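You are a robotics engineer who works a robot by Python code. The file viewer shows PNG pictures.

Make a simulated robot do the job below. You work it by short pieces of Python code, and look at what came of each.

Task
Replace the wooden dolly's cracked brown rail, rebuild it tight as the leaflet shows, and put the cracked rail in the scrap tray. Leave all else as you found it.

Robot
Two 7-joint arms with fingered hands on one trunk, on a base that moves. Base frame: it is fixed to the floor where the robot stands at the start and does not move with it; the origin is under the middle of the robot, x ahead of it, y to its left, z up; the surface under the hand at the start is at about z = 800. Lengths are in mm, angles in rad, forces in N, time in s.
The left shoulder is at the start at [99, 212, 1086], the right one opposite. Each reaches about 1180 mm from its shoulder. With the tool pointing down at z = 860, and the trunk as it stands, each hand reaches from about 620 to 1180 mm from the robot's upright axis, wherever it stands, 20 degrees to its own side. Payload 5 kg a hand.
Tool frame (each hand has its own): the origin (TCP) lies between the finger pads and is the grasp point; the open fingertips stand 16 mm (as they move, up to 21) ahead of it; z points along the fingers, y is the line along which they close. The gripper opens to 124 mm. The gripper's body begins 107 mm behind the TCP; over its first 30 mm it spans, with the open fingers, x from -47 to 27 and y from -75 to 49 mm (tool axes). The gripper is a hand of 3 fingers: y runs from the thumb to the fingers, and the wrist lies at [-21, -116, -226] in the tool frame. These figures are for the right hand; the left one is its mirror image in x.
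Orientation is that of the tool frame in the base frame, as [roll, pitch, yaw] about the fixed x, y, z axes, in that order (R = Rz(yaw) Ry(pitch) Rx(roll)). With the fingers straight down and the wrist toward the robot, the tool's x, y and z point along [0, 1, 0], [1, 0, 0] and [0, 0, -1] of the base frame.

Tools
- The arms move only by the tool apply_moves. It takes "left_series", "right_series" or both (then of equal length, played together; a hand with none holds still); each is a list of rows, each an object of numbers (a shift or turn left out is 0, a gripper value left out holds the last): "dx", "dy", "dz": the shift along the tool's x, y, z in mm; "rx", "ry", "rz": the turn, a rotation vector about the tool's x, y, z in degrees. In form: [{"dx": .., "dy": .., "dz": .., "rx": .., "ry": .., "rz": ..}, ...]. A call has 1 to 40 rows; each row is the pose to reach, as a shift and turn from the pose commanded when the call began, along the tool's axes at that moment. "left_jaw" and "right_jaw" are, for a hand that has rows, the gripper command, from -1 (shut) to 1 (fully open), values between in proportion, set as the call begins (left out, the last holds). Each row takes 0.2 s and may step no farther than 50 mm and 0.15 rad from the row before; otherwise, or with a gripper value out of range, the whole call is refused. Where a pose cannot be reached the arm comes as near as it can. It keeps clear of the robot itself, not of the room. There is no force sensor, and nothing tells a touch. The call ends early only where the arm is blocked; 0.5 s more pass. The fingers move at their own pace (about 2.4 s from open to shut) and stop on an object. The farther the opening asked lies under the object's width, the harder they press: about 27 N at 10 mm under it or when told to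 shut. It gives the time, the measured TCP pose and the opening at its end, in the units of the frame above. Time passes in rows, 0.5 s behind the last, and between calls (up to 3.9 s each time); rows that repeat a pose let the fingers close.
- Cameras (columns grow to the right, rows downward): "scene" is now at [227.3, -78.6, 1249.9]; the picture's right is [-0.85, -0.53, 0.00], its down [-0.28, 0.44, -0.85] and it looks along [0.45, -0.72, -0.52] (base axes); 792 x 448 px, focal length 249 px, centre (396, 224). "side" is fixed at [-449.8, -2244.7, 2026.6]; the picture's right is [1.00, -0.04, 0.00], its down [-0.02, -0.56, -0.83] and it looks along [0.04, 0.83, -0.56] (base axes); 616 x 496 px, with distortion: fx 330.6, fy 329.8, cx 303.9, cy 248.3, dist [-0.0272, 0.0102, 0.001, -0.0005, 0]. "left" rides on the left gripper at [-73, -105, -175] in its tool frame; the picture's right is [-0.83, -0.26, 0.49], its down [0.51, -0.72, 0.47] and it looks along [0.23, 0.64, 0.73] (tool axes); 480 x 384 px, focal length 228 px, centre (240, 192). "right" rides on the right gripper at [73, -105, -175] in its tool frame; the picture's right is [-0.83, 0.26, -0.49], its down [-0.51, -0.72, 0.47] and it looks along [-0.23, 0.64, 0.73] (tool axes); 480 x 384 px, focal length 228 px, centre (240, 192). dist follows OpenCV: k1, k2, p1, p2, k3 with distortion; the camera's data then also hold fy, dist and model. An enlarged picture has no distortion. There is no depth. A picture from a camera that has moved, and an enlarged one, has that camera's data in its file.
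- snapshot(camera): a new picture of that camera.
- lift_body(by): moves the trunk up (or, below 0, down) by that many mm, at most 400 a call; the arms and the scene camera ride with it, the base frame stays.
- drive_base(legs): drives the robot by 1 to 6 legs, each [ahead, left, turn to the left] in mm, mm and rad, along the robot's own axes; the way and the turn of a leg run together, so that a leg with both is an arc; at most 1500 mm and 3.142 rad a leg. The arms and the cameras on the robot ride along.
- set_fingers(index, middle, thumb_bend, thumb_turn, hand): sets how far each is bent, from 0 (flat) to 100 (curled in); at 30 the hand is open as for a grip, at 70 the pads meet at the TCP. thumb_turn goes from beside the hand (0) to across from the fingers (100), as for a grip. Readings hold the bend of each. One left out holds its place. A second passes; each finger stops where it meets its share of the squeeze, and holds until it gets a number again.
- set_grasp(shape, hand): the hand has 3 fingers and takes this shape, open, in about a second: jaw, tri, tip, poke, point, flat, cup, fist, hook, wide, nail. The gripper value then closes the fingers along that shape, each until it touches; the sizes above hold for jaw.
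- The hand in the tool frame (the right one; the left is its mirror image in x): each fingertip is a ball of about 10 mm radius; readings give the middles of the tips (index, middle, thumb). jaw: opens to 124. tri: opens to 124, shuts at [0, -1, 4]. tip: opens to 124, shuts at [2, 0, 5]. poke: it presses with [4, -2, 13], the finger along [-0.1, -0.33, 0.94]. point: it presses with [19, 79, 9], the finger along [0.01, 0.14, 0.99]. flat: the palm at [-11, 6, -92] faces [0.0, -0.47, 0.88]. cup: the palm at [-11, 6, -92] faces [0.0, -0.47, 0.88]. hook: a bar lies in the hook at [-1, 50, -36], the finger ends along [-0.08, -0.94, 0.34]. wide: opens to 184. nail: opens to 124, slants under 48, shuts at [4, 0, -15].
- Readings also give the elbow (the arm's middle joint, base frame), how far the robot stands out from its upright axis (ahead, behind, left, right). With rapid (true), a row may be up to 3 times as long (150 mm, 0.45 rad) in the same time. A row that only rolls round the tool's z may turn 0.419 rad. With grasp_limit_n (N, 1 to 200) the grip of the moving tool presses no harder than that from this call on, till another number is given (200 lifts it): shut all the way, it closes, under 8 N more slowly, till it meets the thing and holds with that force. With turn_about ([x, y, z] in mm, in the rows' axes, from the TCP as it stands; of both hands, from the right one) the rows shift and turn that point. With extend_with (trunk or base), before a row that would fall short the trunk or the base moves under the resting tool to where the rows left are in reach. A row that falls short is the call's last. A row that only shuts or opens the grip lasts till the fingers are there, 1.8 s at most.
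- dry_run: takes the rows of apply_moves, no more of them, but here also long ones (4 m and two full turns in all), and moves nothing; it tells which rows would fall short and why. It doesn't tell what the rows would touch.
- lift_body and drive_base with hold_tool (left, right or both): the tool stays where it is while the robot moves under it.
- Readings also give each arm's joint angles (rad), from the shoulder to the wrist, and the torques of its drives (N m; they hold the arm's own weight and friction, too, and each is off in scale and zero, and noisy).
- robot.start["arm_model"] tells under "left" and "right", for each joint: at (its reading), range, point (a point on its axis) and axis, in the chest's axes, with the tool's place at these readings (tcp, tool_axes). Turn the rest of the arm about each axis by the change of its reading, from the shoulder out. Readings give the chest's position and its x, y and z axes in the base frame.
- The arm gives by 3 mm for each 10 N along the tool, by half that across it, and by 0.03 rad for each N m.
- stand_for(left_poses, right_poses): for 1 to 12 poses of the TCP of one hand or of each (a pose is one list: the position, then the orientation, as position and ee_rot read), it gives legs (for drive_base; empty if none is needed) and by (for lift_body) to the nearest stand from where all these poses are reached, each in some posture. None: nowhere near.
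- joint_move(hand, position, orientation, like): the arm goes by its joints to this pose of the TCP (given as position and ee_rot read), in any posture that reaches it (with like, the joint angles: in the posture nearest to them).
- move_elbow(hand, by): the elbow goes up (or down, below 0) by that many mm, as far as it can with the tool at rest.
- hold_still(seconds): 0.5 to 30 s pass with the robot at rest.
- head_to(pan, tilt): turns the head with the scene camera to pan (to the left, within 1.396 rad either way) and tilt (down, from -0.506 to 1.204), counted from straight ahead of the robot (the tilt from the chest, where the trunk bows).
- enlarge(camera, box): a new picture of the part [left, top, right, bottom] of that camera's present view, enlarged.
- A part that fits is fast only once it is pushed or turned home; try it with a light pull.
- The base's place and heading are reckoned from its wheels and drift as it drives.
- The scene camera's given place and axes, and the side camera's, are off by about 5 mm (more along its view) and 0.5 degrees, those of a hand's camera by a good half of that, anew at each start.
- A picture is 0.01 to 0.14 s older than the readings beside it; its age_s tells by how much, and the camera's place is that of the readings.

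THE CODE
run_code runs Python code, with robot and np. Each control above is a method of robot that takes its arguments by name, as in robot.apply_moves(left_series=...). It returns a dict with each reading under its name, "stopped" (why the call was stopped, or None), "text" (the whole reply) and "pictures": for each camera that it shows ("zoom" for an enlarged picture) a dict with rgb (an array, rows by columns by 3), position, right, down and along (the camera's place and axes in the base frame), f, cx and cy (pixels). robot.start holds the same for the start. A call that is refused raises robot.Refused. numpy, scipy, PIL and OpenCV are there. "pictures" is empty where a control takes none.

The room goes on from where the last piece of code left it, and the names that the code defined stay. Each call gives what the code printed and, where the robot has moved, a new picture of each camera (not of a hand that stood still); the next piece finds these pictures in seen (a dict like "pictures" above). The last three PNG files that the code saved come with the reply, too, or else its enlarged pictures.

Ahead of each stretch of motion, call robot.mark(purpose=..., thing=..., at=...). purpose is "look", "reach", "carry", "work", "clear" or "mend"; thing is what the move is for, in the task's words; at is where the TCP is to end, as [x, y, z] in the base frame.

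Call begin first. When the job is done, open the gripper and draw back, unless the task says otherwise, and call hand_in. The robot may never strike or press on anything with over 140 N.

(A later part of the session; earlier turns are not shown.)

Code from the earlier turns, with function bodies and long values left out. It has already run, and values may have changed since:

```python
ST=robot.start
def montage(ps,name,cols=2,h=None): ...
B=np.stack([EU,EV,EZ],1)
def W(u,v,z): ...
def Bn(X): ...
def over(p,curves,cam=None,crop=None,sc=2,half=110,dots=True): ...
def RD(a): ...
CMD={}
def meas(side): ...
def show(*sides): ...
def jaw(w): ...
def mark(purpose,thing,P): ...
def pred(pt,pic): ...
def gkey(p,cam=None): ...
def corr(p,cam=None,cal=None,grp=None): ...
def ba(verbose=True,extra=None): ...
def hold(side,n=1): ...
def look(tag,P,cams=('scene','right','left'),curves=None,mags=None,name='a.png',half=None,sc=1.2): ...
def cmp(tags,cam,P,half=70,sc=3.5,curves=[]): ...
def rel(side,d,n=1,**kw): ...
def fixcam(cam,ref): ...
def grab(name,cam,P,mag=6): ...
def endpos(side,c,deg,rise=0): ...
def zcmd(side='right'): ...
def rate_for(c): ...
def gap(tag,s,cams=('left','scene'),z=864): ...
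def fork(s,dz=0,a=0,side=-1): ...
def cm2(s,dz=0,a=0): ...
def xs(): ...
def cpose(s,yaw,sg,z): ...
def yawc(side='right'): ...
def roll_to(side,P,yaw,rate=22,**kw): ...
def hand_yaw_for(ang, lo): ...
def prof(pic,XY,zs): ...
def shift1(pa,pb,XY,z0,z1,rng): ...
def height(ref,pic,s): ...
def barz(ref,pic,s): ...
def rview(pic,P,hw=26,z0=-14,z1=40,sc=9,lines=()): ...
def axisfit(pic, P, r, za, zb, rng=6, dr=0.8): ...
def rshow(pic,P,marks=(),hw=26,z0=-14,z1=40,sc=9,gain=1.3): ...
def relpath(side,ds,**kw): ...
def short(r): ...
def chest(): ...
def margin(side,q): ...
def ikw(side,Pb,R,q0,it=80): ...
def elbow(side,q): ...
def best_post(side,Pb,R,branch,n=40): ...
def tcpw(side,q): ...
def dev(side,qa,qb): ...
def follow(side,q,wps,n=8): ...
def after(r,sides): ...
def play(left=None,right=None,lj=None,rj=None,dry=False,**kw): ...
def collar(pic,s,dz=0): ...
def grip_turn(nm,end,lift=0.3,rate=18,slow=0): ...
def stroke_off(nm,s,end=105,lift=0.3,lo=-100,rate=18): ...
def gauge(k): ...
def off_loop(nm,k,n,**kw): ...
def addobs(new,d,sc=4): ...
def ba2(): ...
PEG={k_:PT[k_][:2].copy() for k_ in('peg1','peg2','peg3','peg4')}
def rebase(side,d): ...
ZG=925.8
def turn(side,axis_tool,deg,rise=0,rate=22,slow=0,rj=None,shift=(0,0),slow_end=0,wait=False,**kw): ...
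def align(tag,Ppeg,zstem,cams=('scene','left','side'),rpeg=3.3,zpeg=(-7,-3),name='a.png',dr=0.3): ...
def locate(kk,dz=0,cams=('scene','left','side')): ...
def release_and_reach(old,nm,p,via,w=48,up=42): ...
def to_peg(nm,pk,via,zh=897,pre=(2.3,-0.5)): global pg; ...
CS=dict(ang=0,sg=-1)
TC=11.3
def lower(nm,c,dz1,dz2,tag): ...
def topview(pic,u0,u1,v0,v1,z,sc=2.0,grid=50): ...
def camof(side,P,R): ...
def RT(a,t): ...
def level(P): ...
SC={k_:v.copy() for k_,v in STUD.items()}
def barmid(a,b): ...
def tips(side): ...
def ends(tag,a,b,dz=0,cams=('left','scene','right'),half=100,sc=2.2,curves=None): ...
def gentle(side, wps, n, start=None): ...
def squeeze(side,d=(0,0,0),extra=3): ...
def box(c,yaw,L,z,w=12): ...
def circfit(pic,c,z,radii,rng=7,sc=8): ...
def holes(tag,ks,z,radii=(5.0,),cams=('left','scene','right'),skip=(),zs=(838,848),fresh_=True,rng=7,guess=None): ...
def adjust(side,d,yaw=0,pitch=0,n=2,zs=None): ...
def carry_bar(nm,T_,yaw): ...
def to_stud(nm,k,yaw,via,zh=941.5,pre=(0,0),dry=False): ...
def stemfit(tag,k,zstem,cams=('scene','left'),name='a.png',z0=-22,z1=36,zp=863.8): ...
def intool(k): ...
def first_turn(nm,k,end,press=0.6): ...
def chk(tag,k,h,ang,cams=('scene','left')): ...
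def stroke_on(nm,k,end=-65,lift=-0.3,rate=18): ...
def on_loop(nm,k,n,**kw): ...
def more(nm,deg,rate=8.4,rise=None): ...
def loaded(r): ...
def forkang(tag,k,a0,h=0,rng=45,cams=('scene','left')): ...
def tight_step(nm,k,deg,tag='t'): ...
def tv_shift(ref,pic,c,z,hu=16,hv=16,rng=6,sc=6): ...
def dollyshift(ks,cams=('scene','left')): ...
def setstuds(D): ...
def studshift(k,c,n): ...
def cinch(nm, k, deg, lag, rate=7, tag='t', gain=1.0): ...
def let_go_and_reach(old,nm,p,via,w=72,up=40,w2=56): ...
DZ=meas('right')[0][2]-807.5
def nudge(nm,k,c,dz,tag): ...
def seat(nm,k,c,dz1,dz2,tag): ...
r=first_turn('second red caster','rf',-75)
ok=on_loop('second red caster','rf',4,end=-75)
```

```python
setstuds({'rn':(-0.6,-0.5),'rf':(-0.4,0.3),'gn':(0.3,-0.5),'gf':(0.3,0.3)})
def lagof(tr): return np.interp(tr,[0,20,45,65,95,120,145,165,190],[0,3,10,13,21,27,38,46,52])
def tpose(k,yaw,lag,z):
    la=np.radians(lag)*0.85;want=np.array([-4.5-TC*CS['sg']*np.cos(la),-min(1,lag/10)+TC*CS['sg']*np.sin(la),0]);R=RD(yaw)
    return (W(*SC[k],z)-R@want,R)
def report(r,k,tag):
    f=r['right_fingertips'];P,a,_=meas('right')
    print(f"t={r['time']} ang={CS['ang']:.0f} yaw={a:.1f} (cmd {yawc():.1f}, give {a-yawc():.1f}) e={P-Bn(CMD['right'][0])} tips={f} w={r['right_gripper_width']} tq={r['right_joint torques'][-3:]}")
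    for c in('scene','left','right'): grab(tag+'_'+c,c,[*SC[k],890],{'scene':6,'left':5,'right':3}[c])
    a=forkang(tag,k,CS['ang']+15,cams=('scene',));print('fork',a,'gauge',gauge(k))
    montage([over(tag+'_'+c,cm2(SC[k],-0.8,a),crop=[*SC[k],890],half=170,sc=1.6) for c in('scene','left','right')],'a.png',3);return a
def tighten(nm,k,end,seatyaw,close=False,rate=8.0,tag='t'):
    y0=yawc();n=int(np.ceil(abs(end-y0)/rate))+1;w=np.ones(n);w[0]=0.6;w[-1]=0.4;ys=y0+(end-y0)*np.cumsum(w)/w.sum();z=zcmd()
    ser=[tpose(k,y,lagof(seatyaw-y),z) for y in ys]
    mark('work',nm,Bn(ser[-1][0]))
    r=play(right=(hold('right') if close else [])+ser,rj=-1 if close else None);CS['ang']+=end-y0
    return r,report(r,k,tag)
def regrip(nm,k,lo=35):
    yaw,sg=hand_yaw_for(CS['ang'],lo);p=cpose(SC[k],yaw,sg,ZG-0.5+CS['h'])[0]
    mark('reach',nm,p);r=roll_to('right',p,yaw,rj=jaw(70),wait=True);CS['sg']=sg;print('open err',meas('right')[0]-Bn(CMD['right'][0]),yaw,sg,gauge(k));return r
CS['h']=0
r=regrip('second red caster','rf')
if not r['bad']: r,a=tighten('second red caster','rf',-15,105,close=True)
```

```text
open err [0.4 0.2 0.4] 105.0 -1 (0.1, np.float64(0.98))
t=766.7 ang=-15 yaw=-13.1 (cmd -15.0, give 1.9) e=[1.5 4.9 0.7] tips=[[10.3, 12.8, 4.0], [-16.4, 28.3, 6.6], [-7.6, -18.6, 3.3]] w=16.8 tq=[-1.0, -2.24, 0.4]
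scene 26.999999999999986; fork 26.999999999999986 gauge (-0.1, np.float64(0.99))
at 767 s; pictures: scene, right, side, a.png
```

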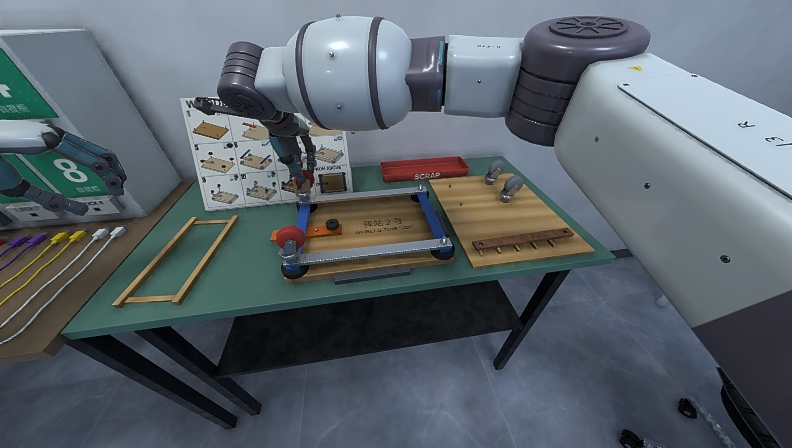

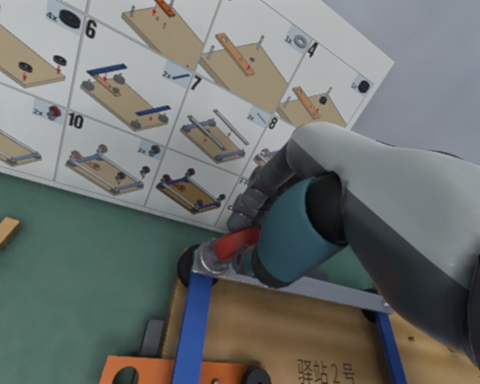

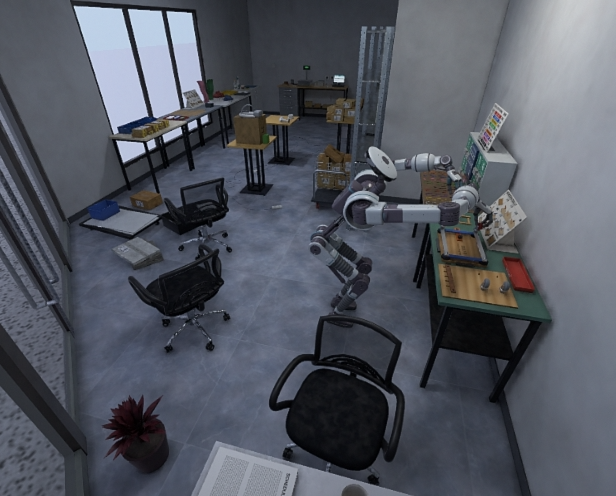

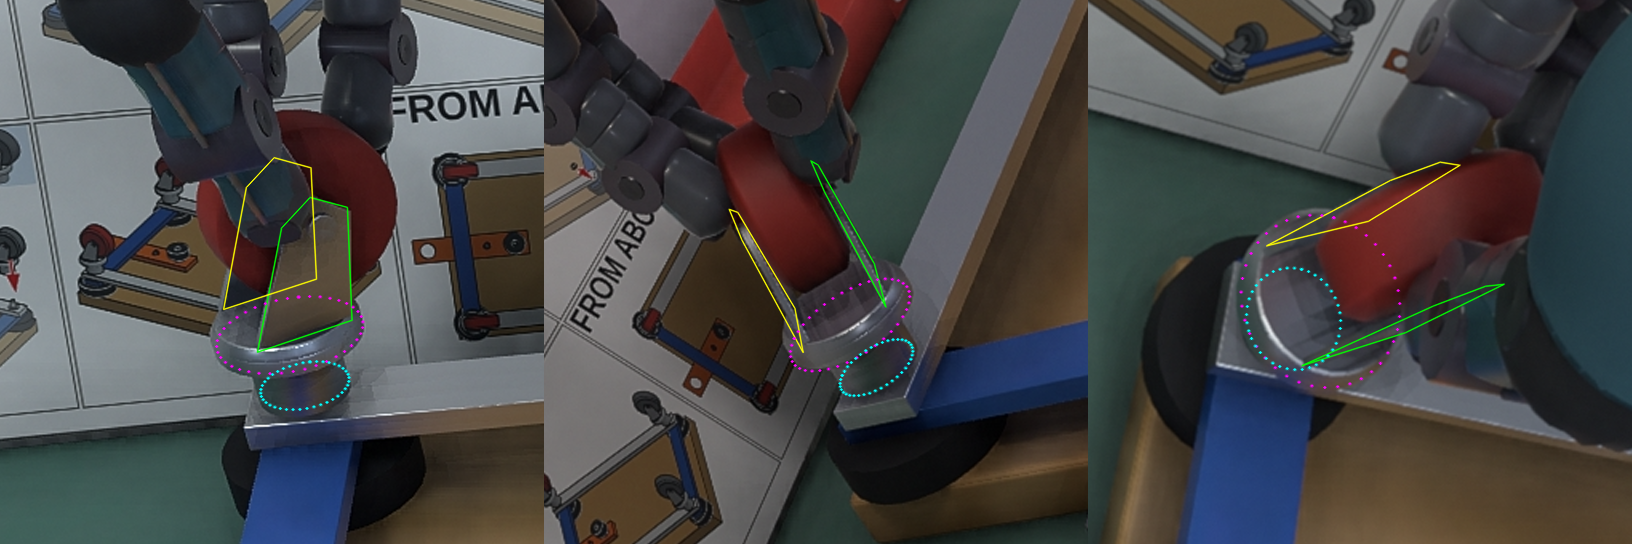

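```python
r,a=tighten('second red caster','rf',-44,105,rate=6,tag='t2')
```

```text
t=768.1 ang=-44 yaw=-41.3 (cmd -44.0, give 2.7) e=[ 4.7  6.2 -0.2] tips=[[10.2, 11.2, 3.0], [-16.2, 31.0, 4.7], [-13.6, -17.2, 2.1]] w=17.0 tq=[0.94, -4.77, -0.01]
scene -18.000000000000014; fork -18.000000000000014 gauge (-0.2, np.float64(0.99))
at 768 s; pictures: scene, right, side, a.png
```

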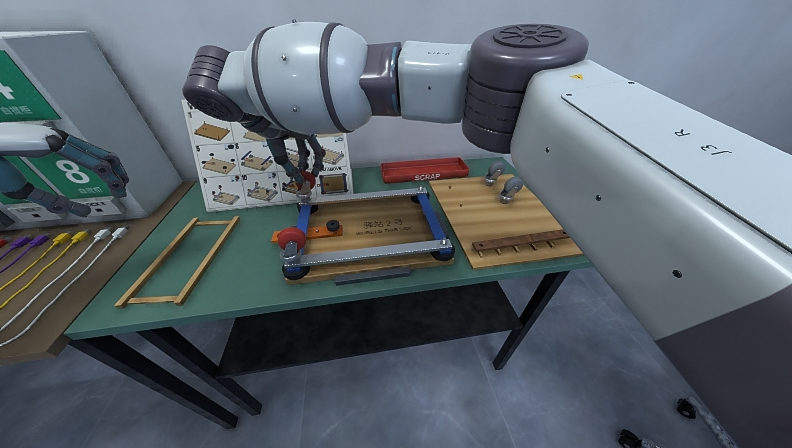

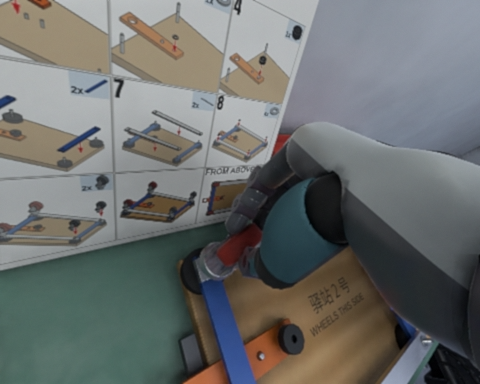

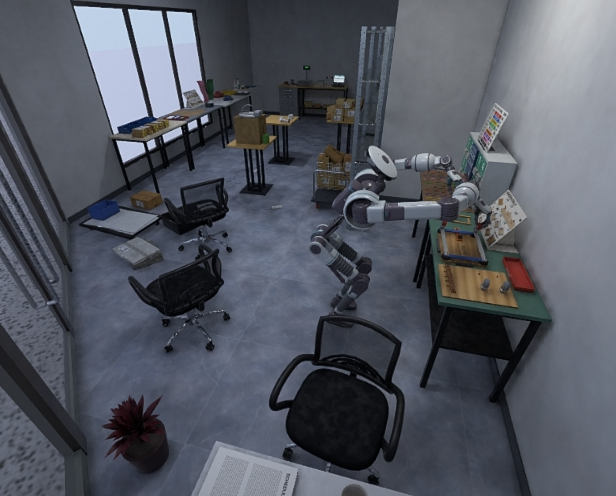

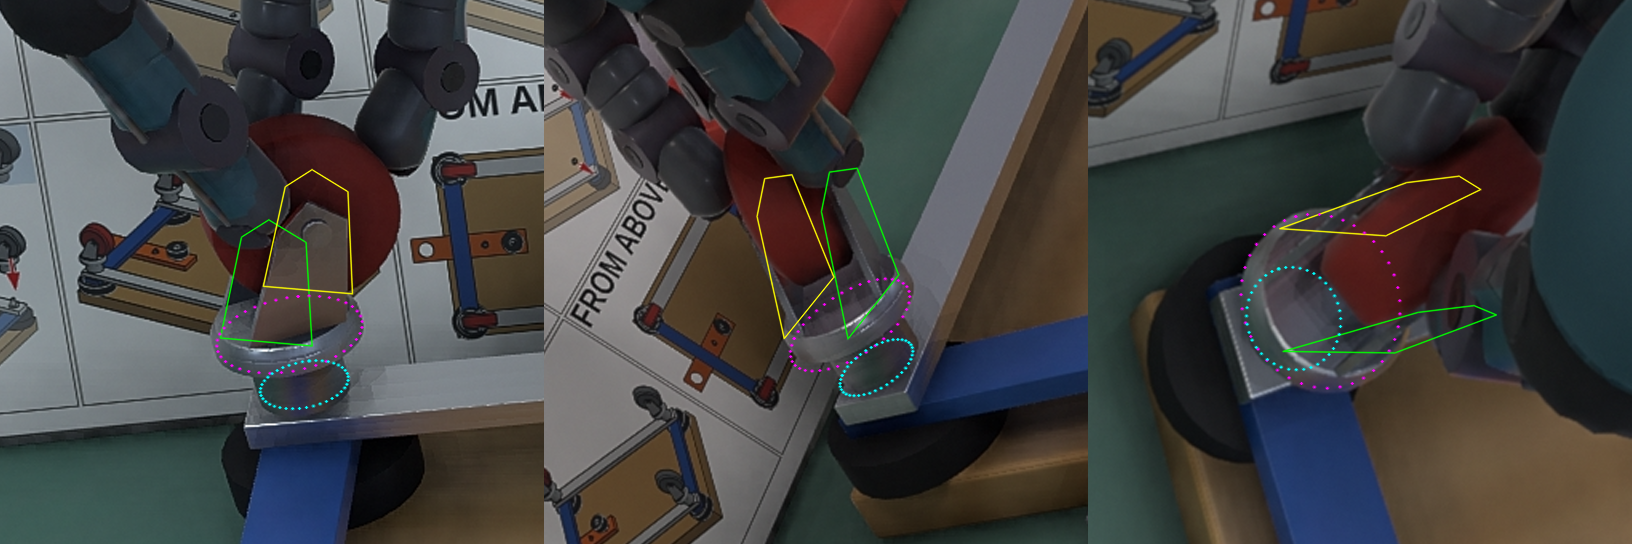

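```python
p=cpose(PEG['peg3']+[1.0,0],0,-1,882);CS['sg']=-1
r=let_go_and_reach('second red caster','grey caster',p,[((862,-215,985),RD(-36)),((838,-640,965),RD(-5))])
for c in('scene','left'): grab('t_'+c,c,[*SC['rf'],890],6 if c=='scene' else 5)
a=forkang('t','rf',10,rng=25);print(a,gauge('rf'))
o=dollyshift(('gn','gf'),cams=('scene',))
T=[over('t_'+c,cm2(SC['rf'],-0.8,a),crop=[*SC['rf'],890],half=170,sc=1.3) for c in('scene','left')]
for c in('scene','right'):
    grab('pk_'+c,c,[*PEG['peg3'],855],6 if c=='scene' else 3);T.append(over('pk_'+c,cm2(PEG['peg3'],-44.6,0),crop=[*PEG['peg3'],855],half=170,sc=1.3))
montage(T,'a.png',4)
```

```text
20 rows: every row is in reach
right fingertips at the last pose, as now bent (base frame): [[612.0, -908.0, 879.0], [624.0, -939.0, 876.0], [578.0, -923.0, 880.0]]
right t=774.5 P=[ 836.4 -707.1  884.1] yaw=0.0 err=[ 1.6 -1.7  2.1] rerr(mrad)=[-1.   0.6  0.2] w=56.1 stop=None
[2.363, 1.192, -1.716, 1.723, 1.271, -1.016, 0.623] [46.0, -966.6, 1110.2]
scene 21.0; left 19.0; 20.0 (0.0, np.float64(0.99))
gn scene [ 0.3 -0.5] 0.92
gf scene [0.5 0. ] 0.82
at 774 s; pictures: scene, right, side, a.png
```

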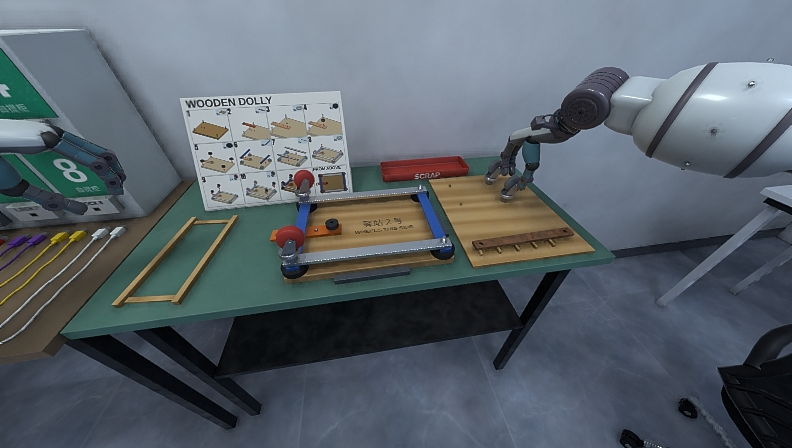

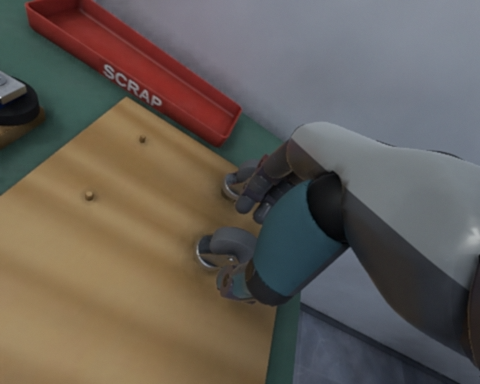

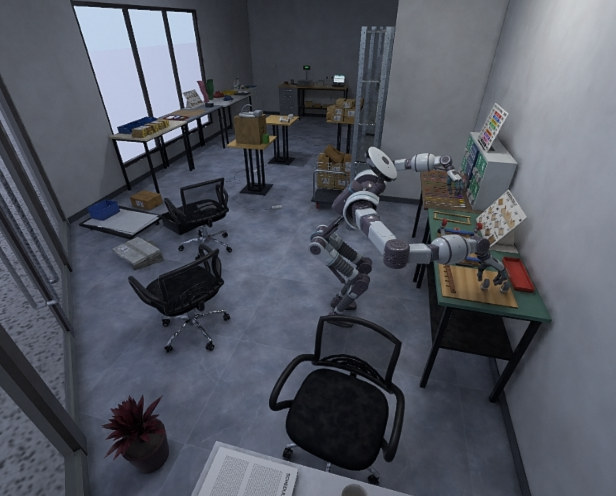

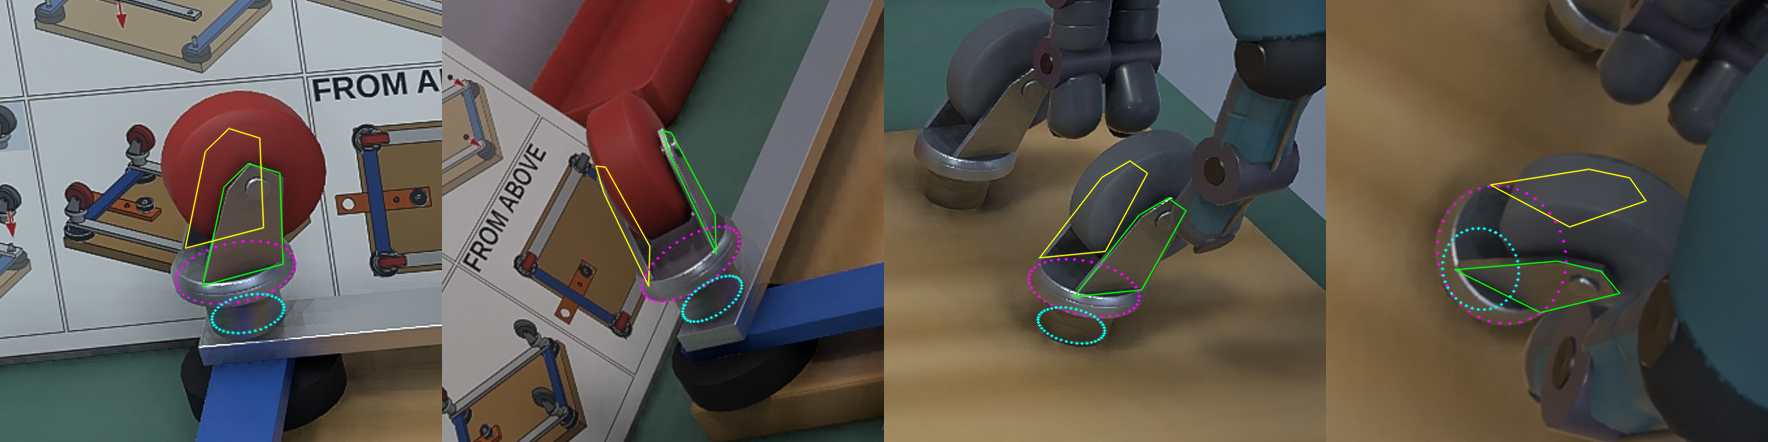

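```python
mark('reach','grey caster',Bn(CMD['right'][0])+[-0.8,0.8,-1.5])
r=squeeze('right',(-0.8,0.8,-1.5),extra=3)
Pm=meas('right')[0];DZ=Pm[2]-807.5;print(DZ)
if 11<r['right_gripper_width']<18:
    via=[((838,-680,958),RD(14)),((872,-490,972),RD(92))]
    it=np.array([PEG['peg3'][1]-Pm[1]+1.3,PEG['peg3'][0]-Pm[0]-2.8]);print('expected in tool',it)
    off=(B.T@RD(105)@np.r_[np.array([6.8,0])-it,0])[:2]-[1,0.5];print(off)
    d=to_stud('grey caster','gf',105,via,pre=off,zh=867+DZ,dry=True)
    if not short(d):
        r=to_stud('grey caster','gf',105,via,pre=off,zh=867+DZ)
        zs=meas('right')[0][2]-DZ;print(zs)
        d=stemfit('gfA','gf',zs)
```

```text
right t=777.4 P=[ 835.  -705.8  882.5] yaw=0.0 err=[ 1.  -1.3  2. ] rerr(mrad)=[-1.   2.6  0.2] w=15.2 stop=None
[[8.0, 15.8, 5.5], [-15.9, 16.7, 5.3], [0.2, -19.2, 3.2]]
75.0
expected in tool [ 8.6 -4. ]
[-0.3  3.8]
21 rows: every row is in reach
right fingertips at the last pose, as now bent (base frame): [[709.0, -663.0, 937.0], [733.0, -662.0, 937.0], [716.0, -698.0, 939.0]]
right t=782.0 P=[ 881.  -446.7  941.5] yaw=104.9 err=[ 1.2 -1.1 -0.5] rerr(mrad)=[-1.5 -0.4 -1.4] w=14.7 stop=None
[2.227, 0.593, -1.428, 1.089, 2.142, -1.56, -1.302] [296.6, -842.0, 1101.2] [[9.0, 14.4, 4.7], [-15.9, 16.7, 5.3], [0.5, -18.3, 2.7]]
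866.5
scene stud -0.30 (dz 0.3 q 0.89) stem 0.30 (r 12.4) collar 0.50 diff 0.60 [-0.27, -0.96]
left stud 0.35 (dz 2.0 q 0.92) stem 1.20 (r 12.3) collar 1.10 diff 0.85 [-0.93, -0.37]
stem minus stud (u,v): [-0.75, -0.42] collar: [-0.53, -0.68]
at 782 s; pictures: scene, right, side, a.png
```

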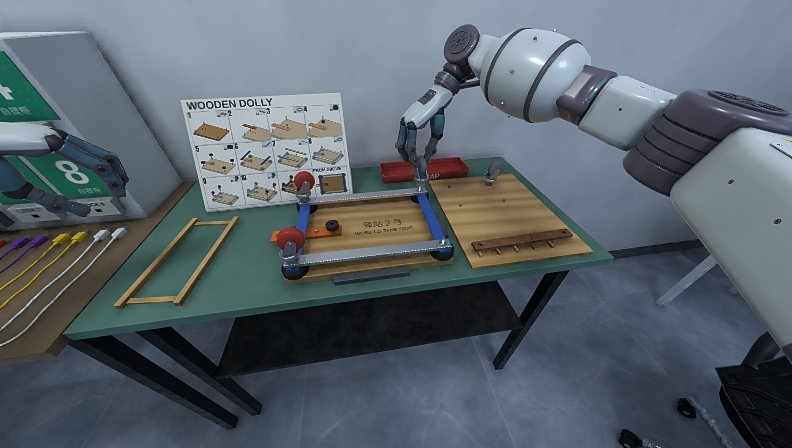

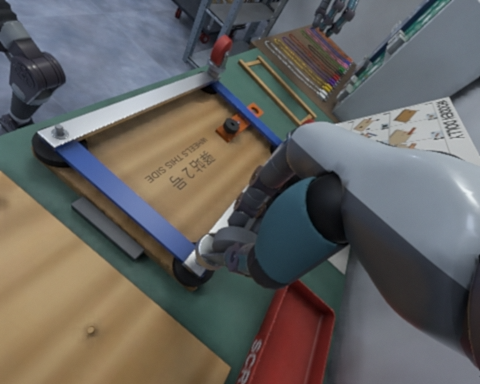

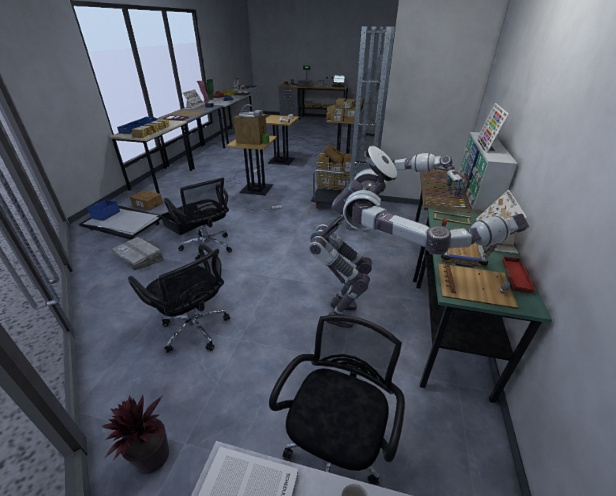

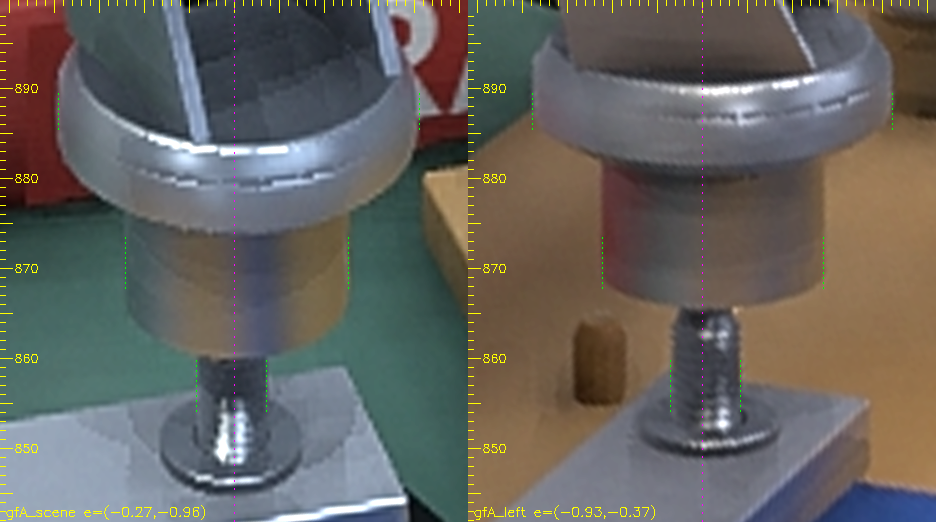

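```python
h=seat('grey caster','gf',(0.9,0.3),6.3,5.4,'gfC')
```

```text
right t=783.0 P=[ 880.9 -444.9  937.8] yaw=104.9 err=[0.2 0.4 2.1] rerr(mrad)=[ 0.6  0.2 -1.4] w=14.1 stop=None
[[9.3, 14.5, 3.9], [-16.3, 16.1, 5.1], [-0.3, -15.9, 2.9]]
stem bottom by arm 862.8
scene stud -0.40 (dz 0.3 q 0.75) stem 0.50 (r 12.4) collar -0.20 diff 0.90 [-0.27, -0.96]
left stud 0.45 (dz 2.0 q 0.87) stem 0.80 (r 12.2) collar 0.30 diff 0.35 [-0.93, -0.37]
stem minus stud (u,v): [-0.0, -0.93] collar: [0.27, -0.28]
gauge (12.9, np.float64(0.97)) in tool [ 8.4 -3.8]
at 783 s; pictures: scene, right, side, a.png
```

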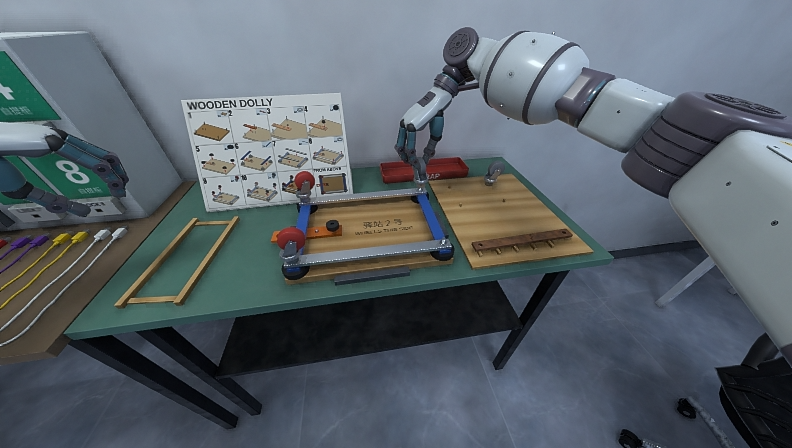

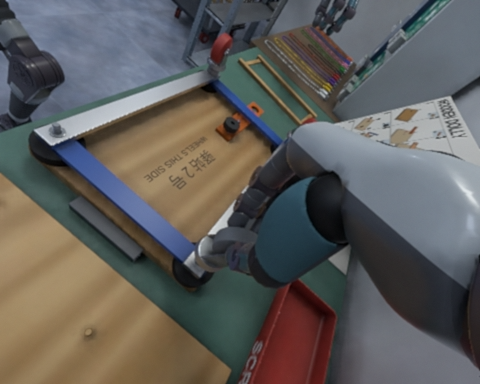

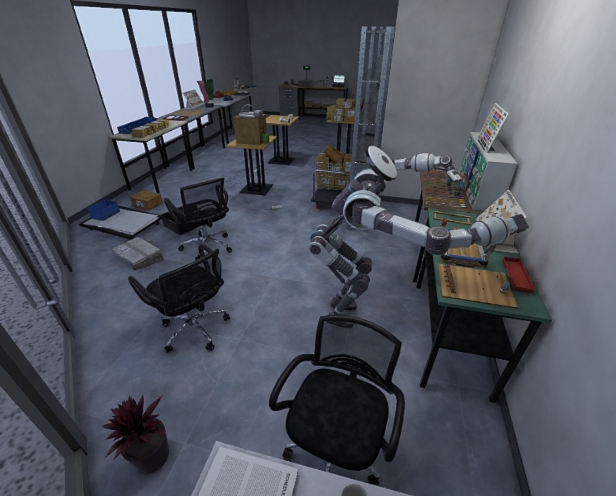

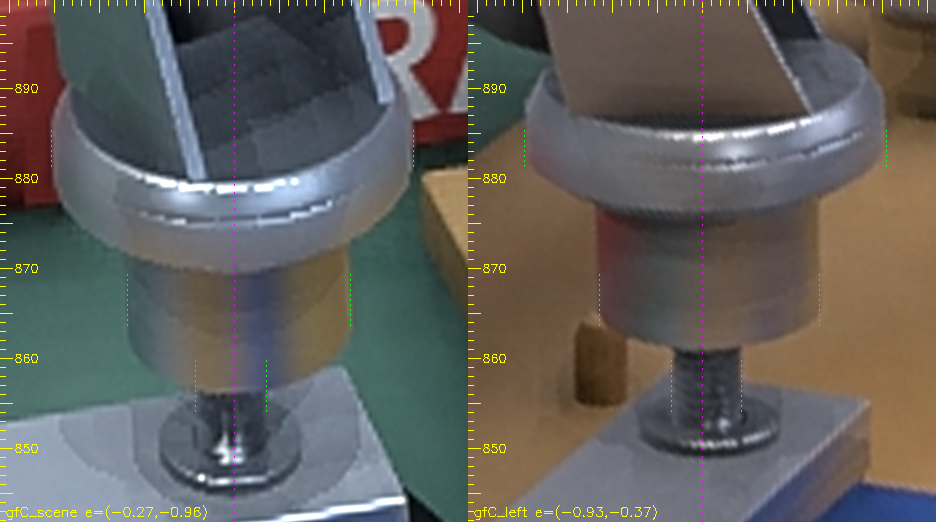

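```python
c=intool('gf');mark('work','grey caster',endpos('right',c,-10,0))
r=turn('right',c,-10,rise=0,rate=6);show('right');print(r['right_fingertips'])
zs=meas('right')[0][2]-DZ;print(zs);d=stemfit('gfD','gf',zs);print(gauge('gf'))
```

```text
right t=784.3 P=[ 882.  -447.1  936.4] yaw=95.1 err=[ 0.3 -0.5  0.7] rerr(mrad)=[5.6 0.5 1.1] w=12.4 stop=None
[[10.0, 13.3, 3.8], [-14.2, 15.0, 4.9], [0.3, -15.8, 2.7]]
861.4
scene stud -0.40 (dz 0.3 q 0.66) stem 0.30 (r 12.4) collar -0.20 diff 0.70 [-0.27, -0.96]
left stud 0.75 (dz 2.4 q 0.83) stem 1.10 (r 12.2) collar 0.50 diff 0.35 [-0.93, -0.37]
stem minus stud (u,v): [-0.1, -0.7] collar: [0.4, -0.32]
(10.9, np.float64(0.99))
at 784 s; pictures: scene, right, side, a.png
```

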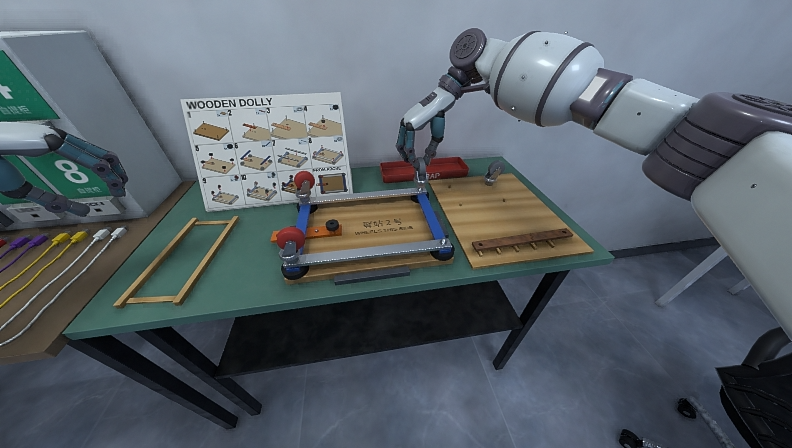

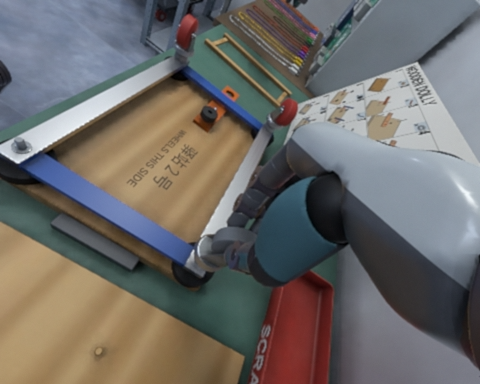

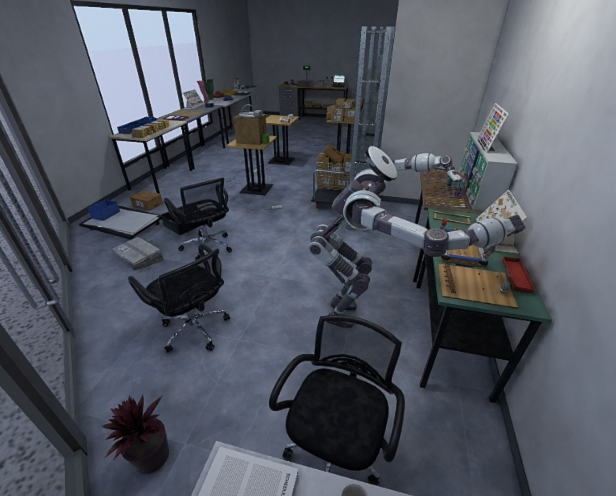

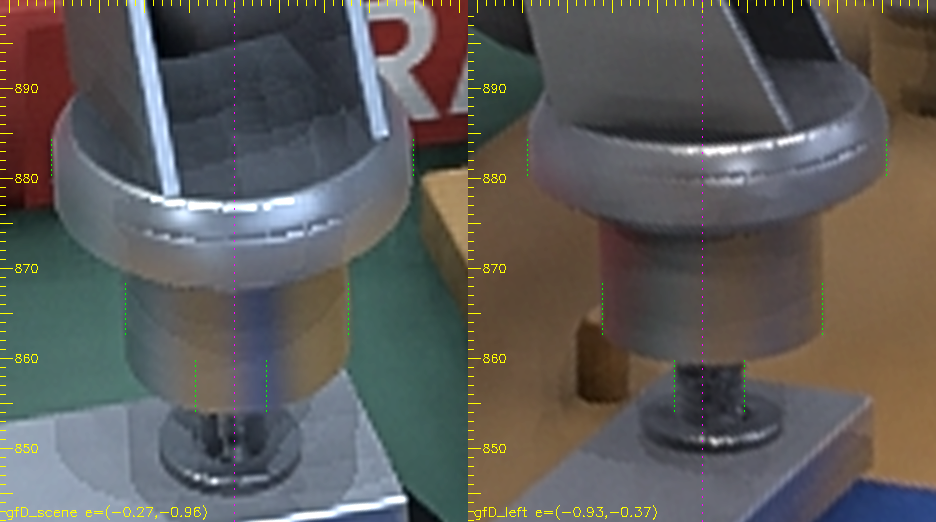

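```python
mark('carry','grey caster',Bn(CMD['right'][0])+[-0.5,0,-6.3])
r=relpath('right',[(-0.2,0,-2),(-0.4,0,-4.5),(-0.5,0,-6.3)]);show('right');print(r['right_fingertips'])
zs=meas('right')[0][2]-DZ;print(zs);d=stemfit('gfE','gf',zs);print(gauge('gf'),intool('gf'))
```

```text
right t=785.0 P=[ 881.7 -446.9  930.5] yaw=95.1 err=[ 0.6 -0.3  1.1] rerr(mrad)=[ 8.7 -1.2  2.1] w=11.8 stop=None
[[10.0, 13.3, 3.8], [-14.2, 15.0, 4.9], [0.9, -16.9, 2.9]]
855.5
scene stud -0.20 (dz 0.3 q 0.66) stem -0.40 (r 12.3) collar -0.10 diff -0.20 [-0.27, -0.96]
left stud 0.55 (dz 2.3 q 0.67) stem 0.60 (r 12.4) collar 0.50 diff 0.05 [-0.93, -0.37]
stem minus stud (u,v): [-0.15, 0.25] collar: [0.11, -0.13]
(5.5, np.float64(0.99)) [ 7.9 -3.9]
at 785 s; pictures: scene, right, side, a.png
```

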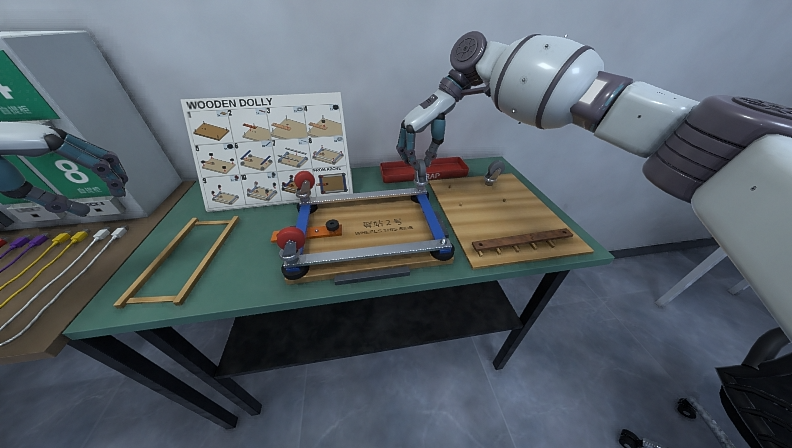

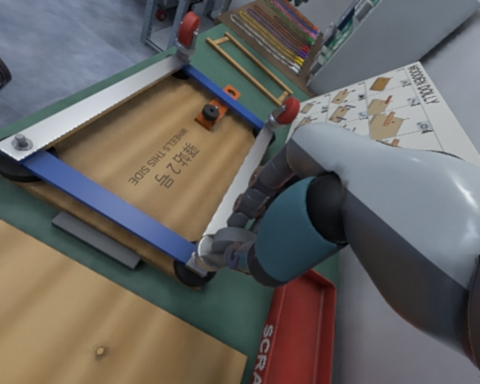

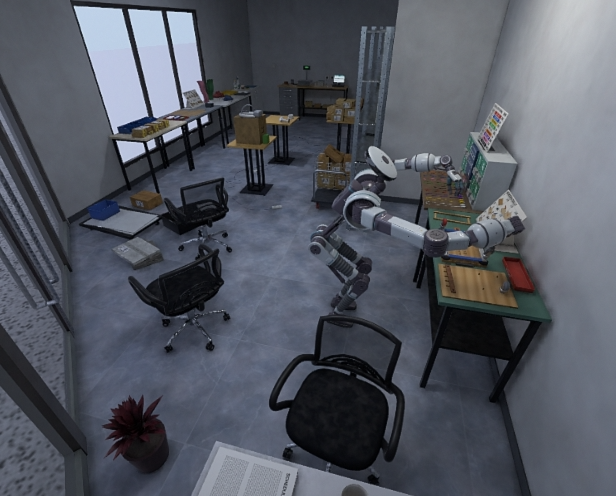

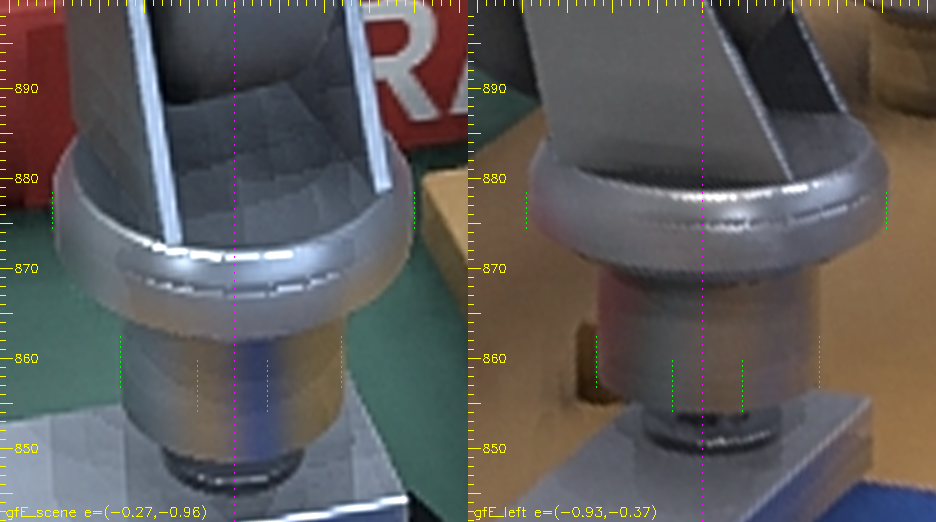

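```python
CS['ang']=1440+95.;CS['sg']=-1
r=first_turn('grey caster','gf',-75,press=0.8)
CS['h']=4.7
if not r['bad']:
    ok=on_loop('grey caster','gf',3,end=-75)
print(ST['right_joint angles'])
chk('t','gf',CS['h'],CS['ang'])
```

```text
right t=788.4 P=[ 867.9 -456.   930.8] yaw=-74.9 err=[0.5 0.6 2.8] rerr(mrad)=[ 2.2 -6.7  1.2] w=11.4 stop=None
[[7.5, 12.3, 4.3], [-15.6, 13.7, 4.4], [-1.4, -19.3, 4.2]] [47.57, 2.12, 15.71, -9.02, -2.22, -1.41, 0.04] [2.51, 0.501, -1.885, 1.517, 1.342, -1.831, 2.224]
ang 1365.0 gauge (5.0, np.float64(0.98))
   open err [ 0.  -0.2  1.4] 104.9 gauge (4.8, np.float64(0.98)) | t=800.2 ang=1185 sg=1 yaw=-75.3 e_end=[ 2.   2.2 -0.2] tips y=14.4,16.9,-18.3 q2=0.438 elbow z=1224.7
   height 4.3 (expected 4.1) match 0.99 w 13.7 [-1.14, -1.35, -0.03]
   open err [0.5 1.1 0.8] 104.8 gauge (4.3, np.float64(0.99)) | t=810.7 ang=1005 sg=-1 yaw=-75.0 e_end=[1.2 1.4 0.1] tips y=15.4,19.7,-16.9 q2=0.469 elbow z=1229.5
   height 3.7 (expected 3.5) match 0.97 w 16.2 [-2.4, -1.33, 0.2]
   open err [ 0.7 -0.  -1. ] 105.0 gauge (3.6, np.float64(0.98)) | t=822.8 ang=825 sg=1 yaw=-75.3 e_end=[1.1 0.4 0.6] tips y=15.1,17.1,-19.1 q2=0.44 elbow z=1222.3
   height 3.0 (expected 2.8) match 0.99 w 14.7 [-0.95, -1.53, -0.03]
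[2.538, 0.44, -1.953, 1.433, 1.388, -1.78, 2.204]
at 823 s; pictures: scene, right, side, a.png
```

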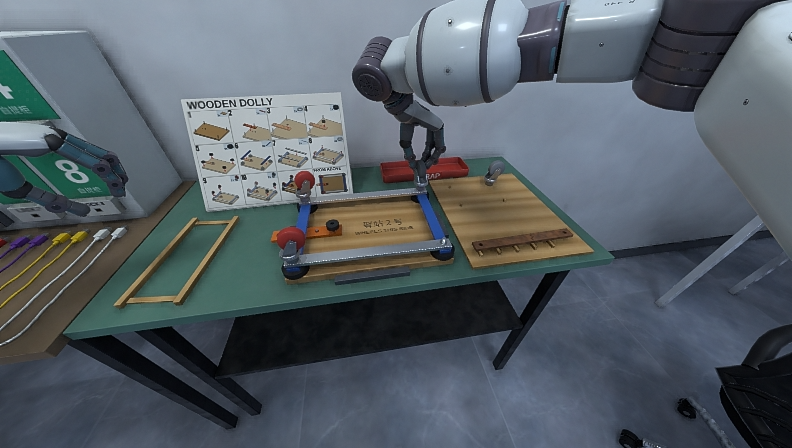

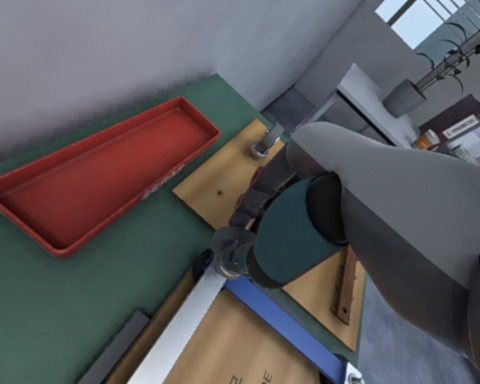

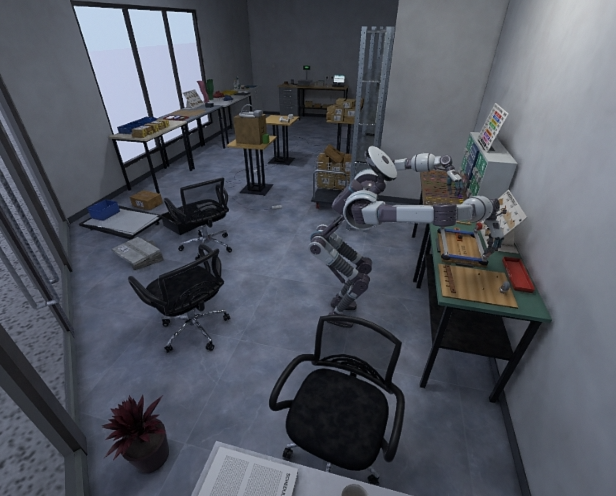

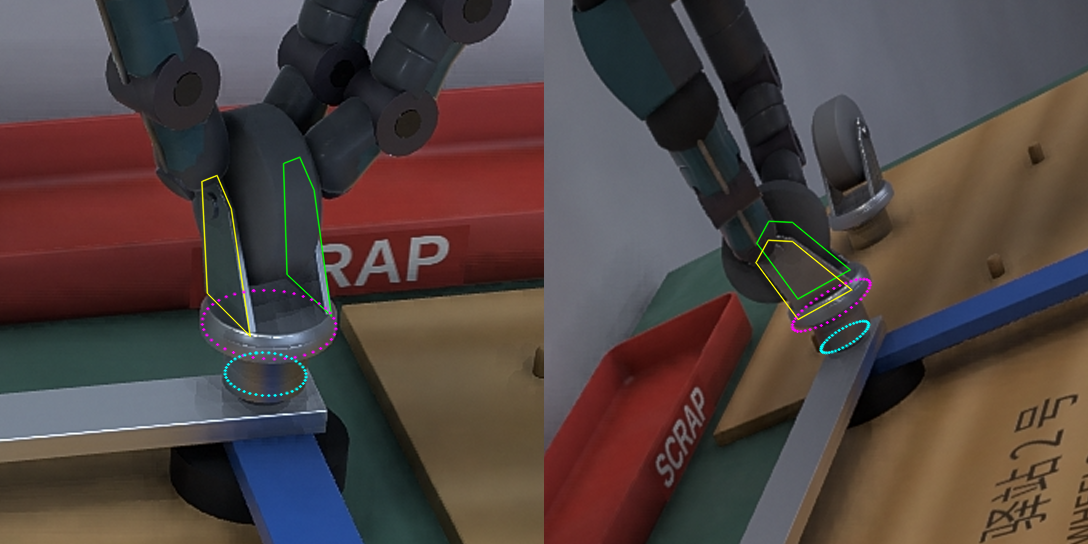

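```python
grab('tray_right','right',[1065,-490,820],1.6);grab('tray_scene','scene',[1065,-490,820],5)
CS['h']=2.8
ok=on_loop('grey caster','gf',4,end=-75)
print(ok,ST['right_fingertips'])
o=dollyshift(('gn',),cams=('scene',))
montage([topview(n,980,1150,-690,-300,825,2.2) for n in('tray_right','tray_scene')],'a.png',1)
```

```text
open err [-0.4  1.4  0.5] 105.0 gauge (3.0, np.float64(1.0)) | t=833.3 ang=645 sg=-1 yaw=-75.0 e_end=[1.7 2.3 0.6] tips y=16.4,16.9,-18.0 q2=0.496 elbow z=1204.9
   height 2.4 (expected 2.2) match 0.97 w 15.7 [-1.74, -1.76, 0.17]
   open err [0.1 0.5 0.3] 104.9 gauge (2.3, np.float64(0.97)) | t=845.3 ang=465 sg=1 yaw=-75.0 e_end=[ 1.2 -0.5  0.6] tips y=14.7,15.7,-19.0 q2=0.449 elbow z=1209.6
   height 1.8 (expected 1.5) match 0.99 w 13.1 [-1.13, -0.79, -0.01]
   open err [ 0.7 -0.6 -3. ] 104.7 gauge (1.8, np.float64(0.99)) | t=855.0 ang=285 sg=-1 yaw=-75.1 e_end=[ 1.1  0.9 -1.2] tips y=16.1,18.1,-19.0 q2=0.513 elbow z=1171.4
   height 1.0 (expected 0.9) match 0.97 w 16.4 [-2.13, -1.24, 0.13]
   open err [0.5 1.  0.8] 105.1 gauge (1.1, np.float64(0.97)) | t=867.3 ang=105 sg=1 yaw=-75.0 e_end=[0.3 2.  0.5] tips y=15.1,17.2,-18.1 q2=0.468 elbow z=1180.9
   height 0.5 (expected 0.3) match 0.99 w 14.7 [-1.15, -1.6, 0.07]
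True [[8.2, 15.1, 4.7], [-14.7, 17.2, 4.1], [0.6, -18.1, 1.9]]
gn scene [ 0.3 -0.3] 0.93
at 867 s; pictures: scene, side, a.png
```

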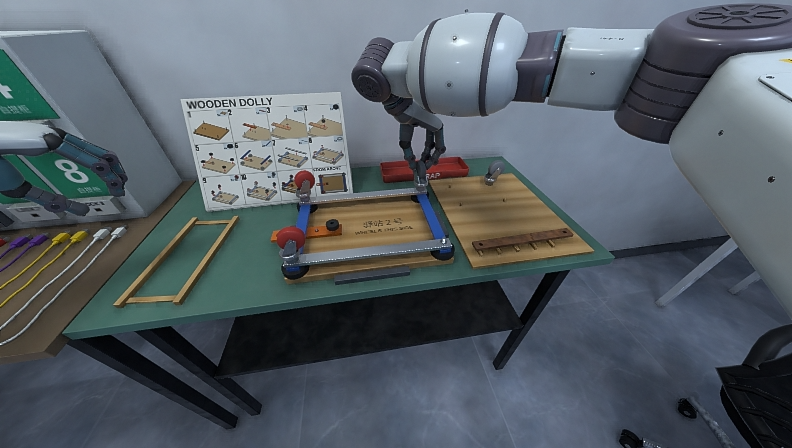

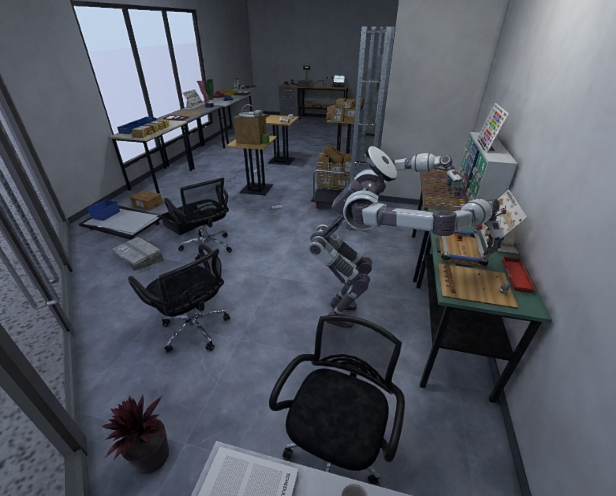

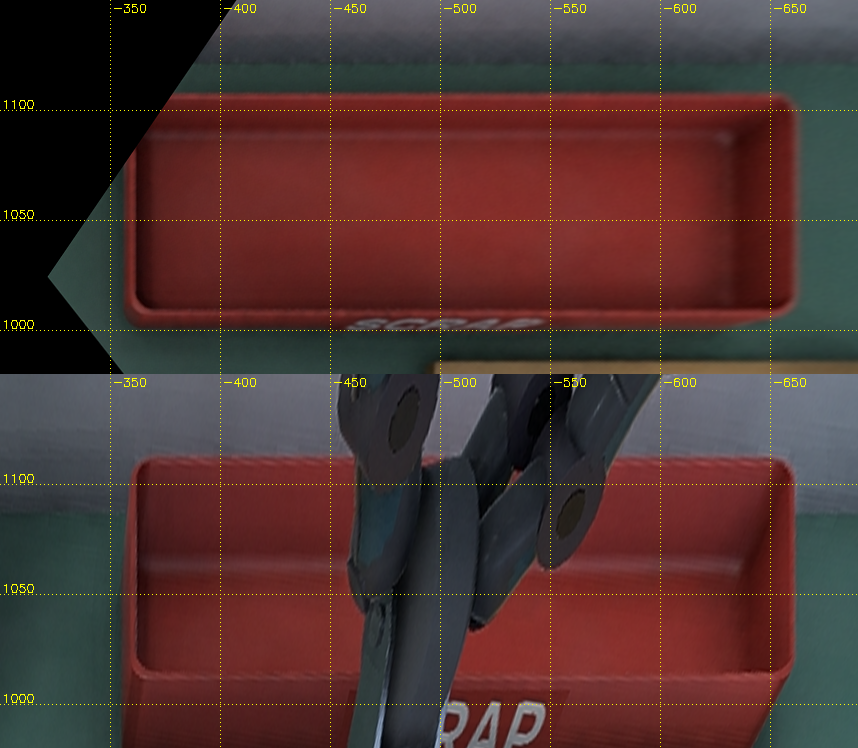

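```python
TRAY=np.array([1054.5,-509.])
setstuds({'gn':(0.3,-0.4),'gf':(0.5,0.0)})
CS['h']=0.2
r=regrip('grey caster','gf')
if not r['bad']: r,a=tighten('grey caster','gf',-22,100,close=True)
```

```text
open err [-0.   0.9  1.1] 105.0 -1 (0.4, np.float64(0.99))
t=878.5 ang=-22 yaw=-20.5 (cmd -22.0, give 1.5) e=[0.2 4.1 0.3] tips=[[8.4, 12.6, 3.2], [-13.7, 24.0, 5.1], [-6.7, -18.0, 2.5]] w=16.5 tq=[-2.25, -1.66, 0.31]
scene 5.0; fork 5.0 gauge (0.1, np.float64(0.99))
at 878 s; pictures: scene, right, side, a.png
```

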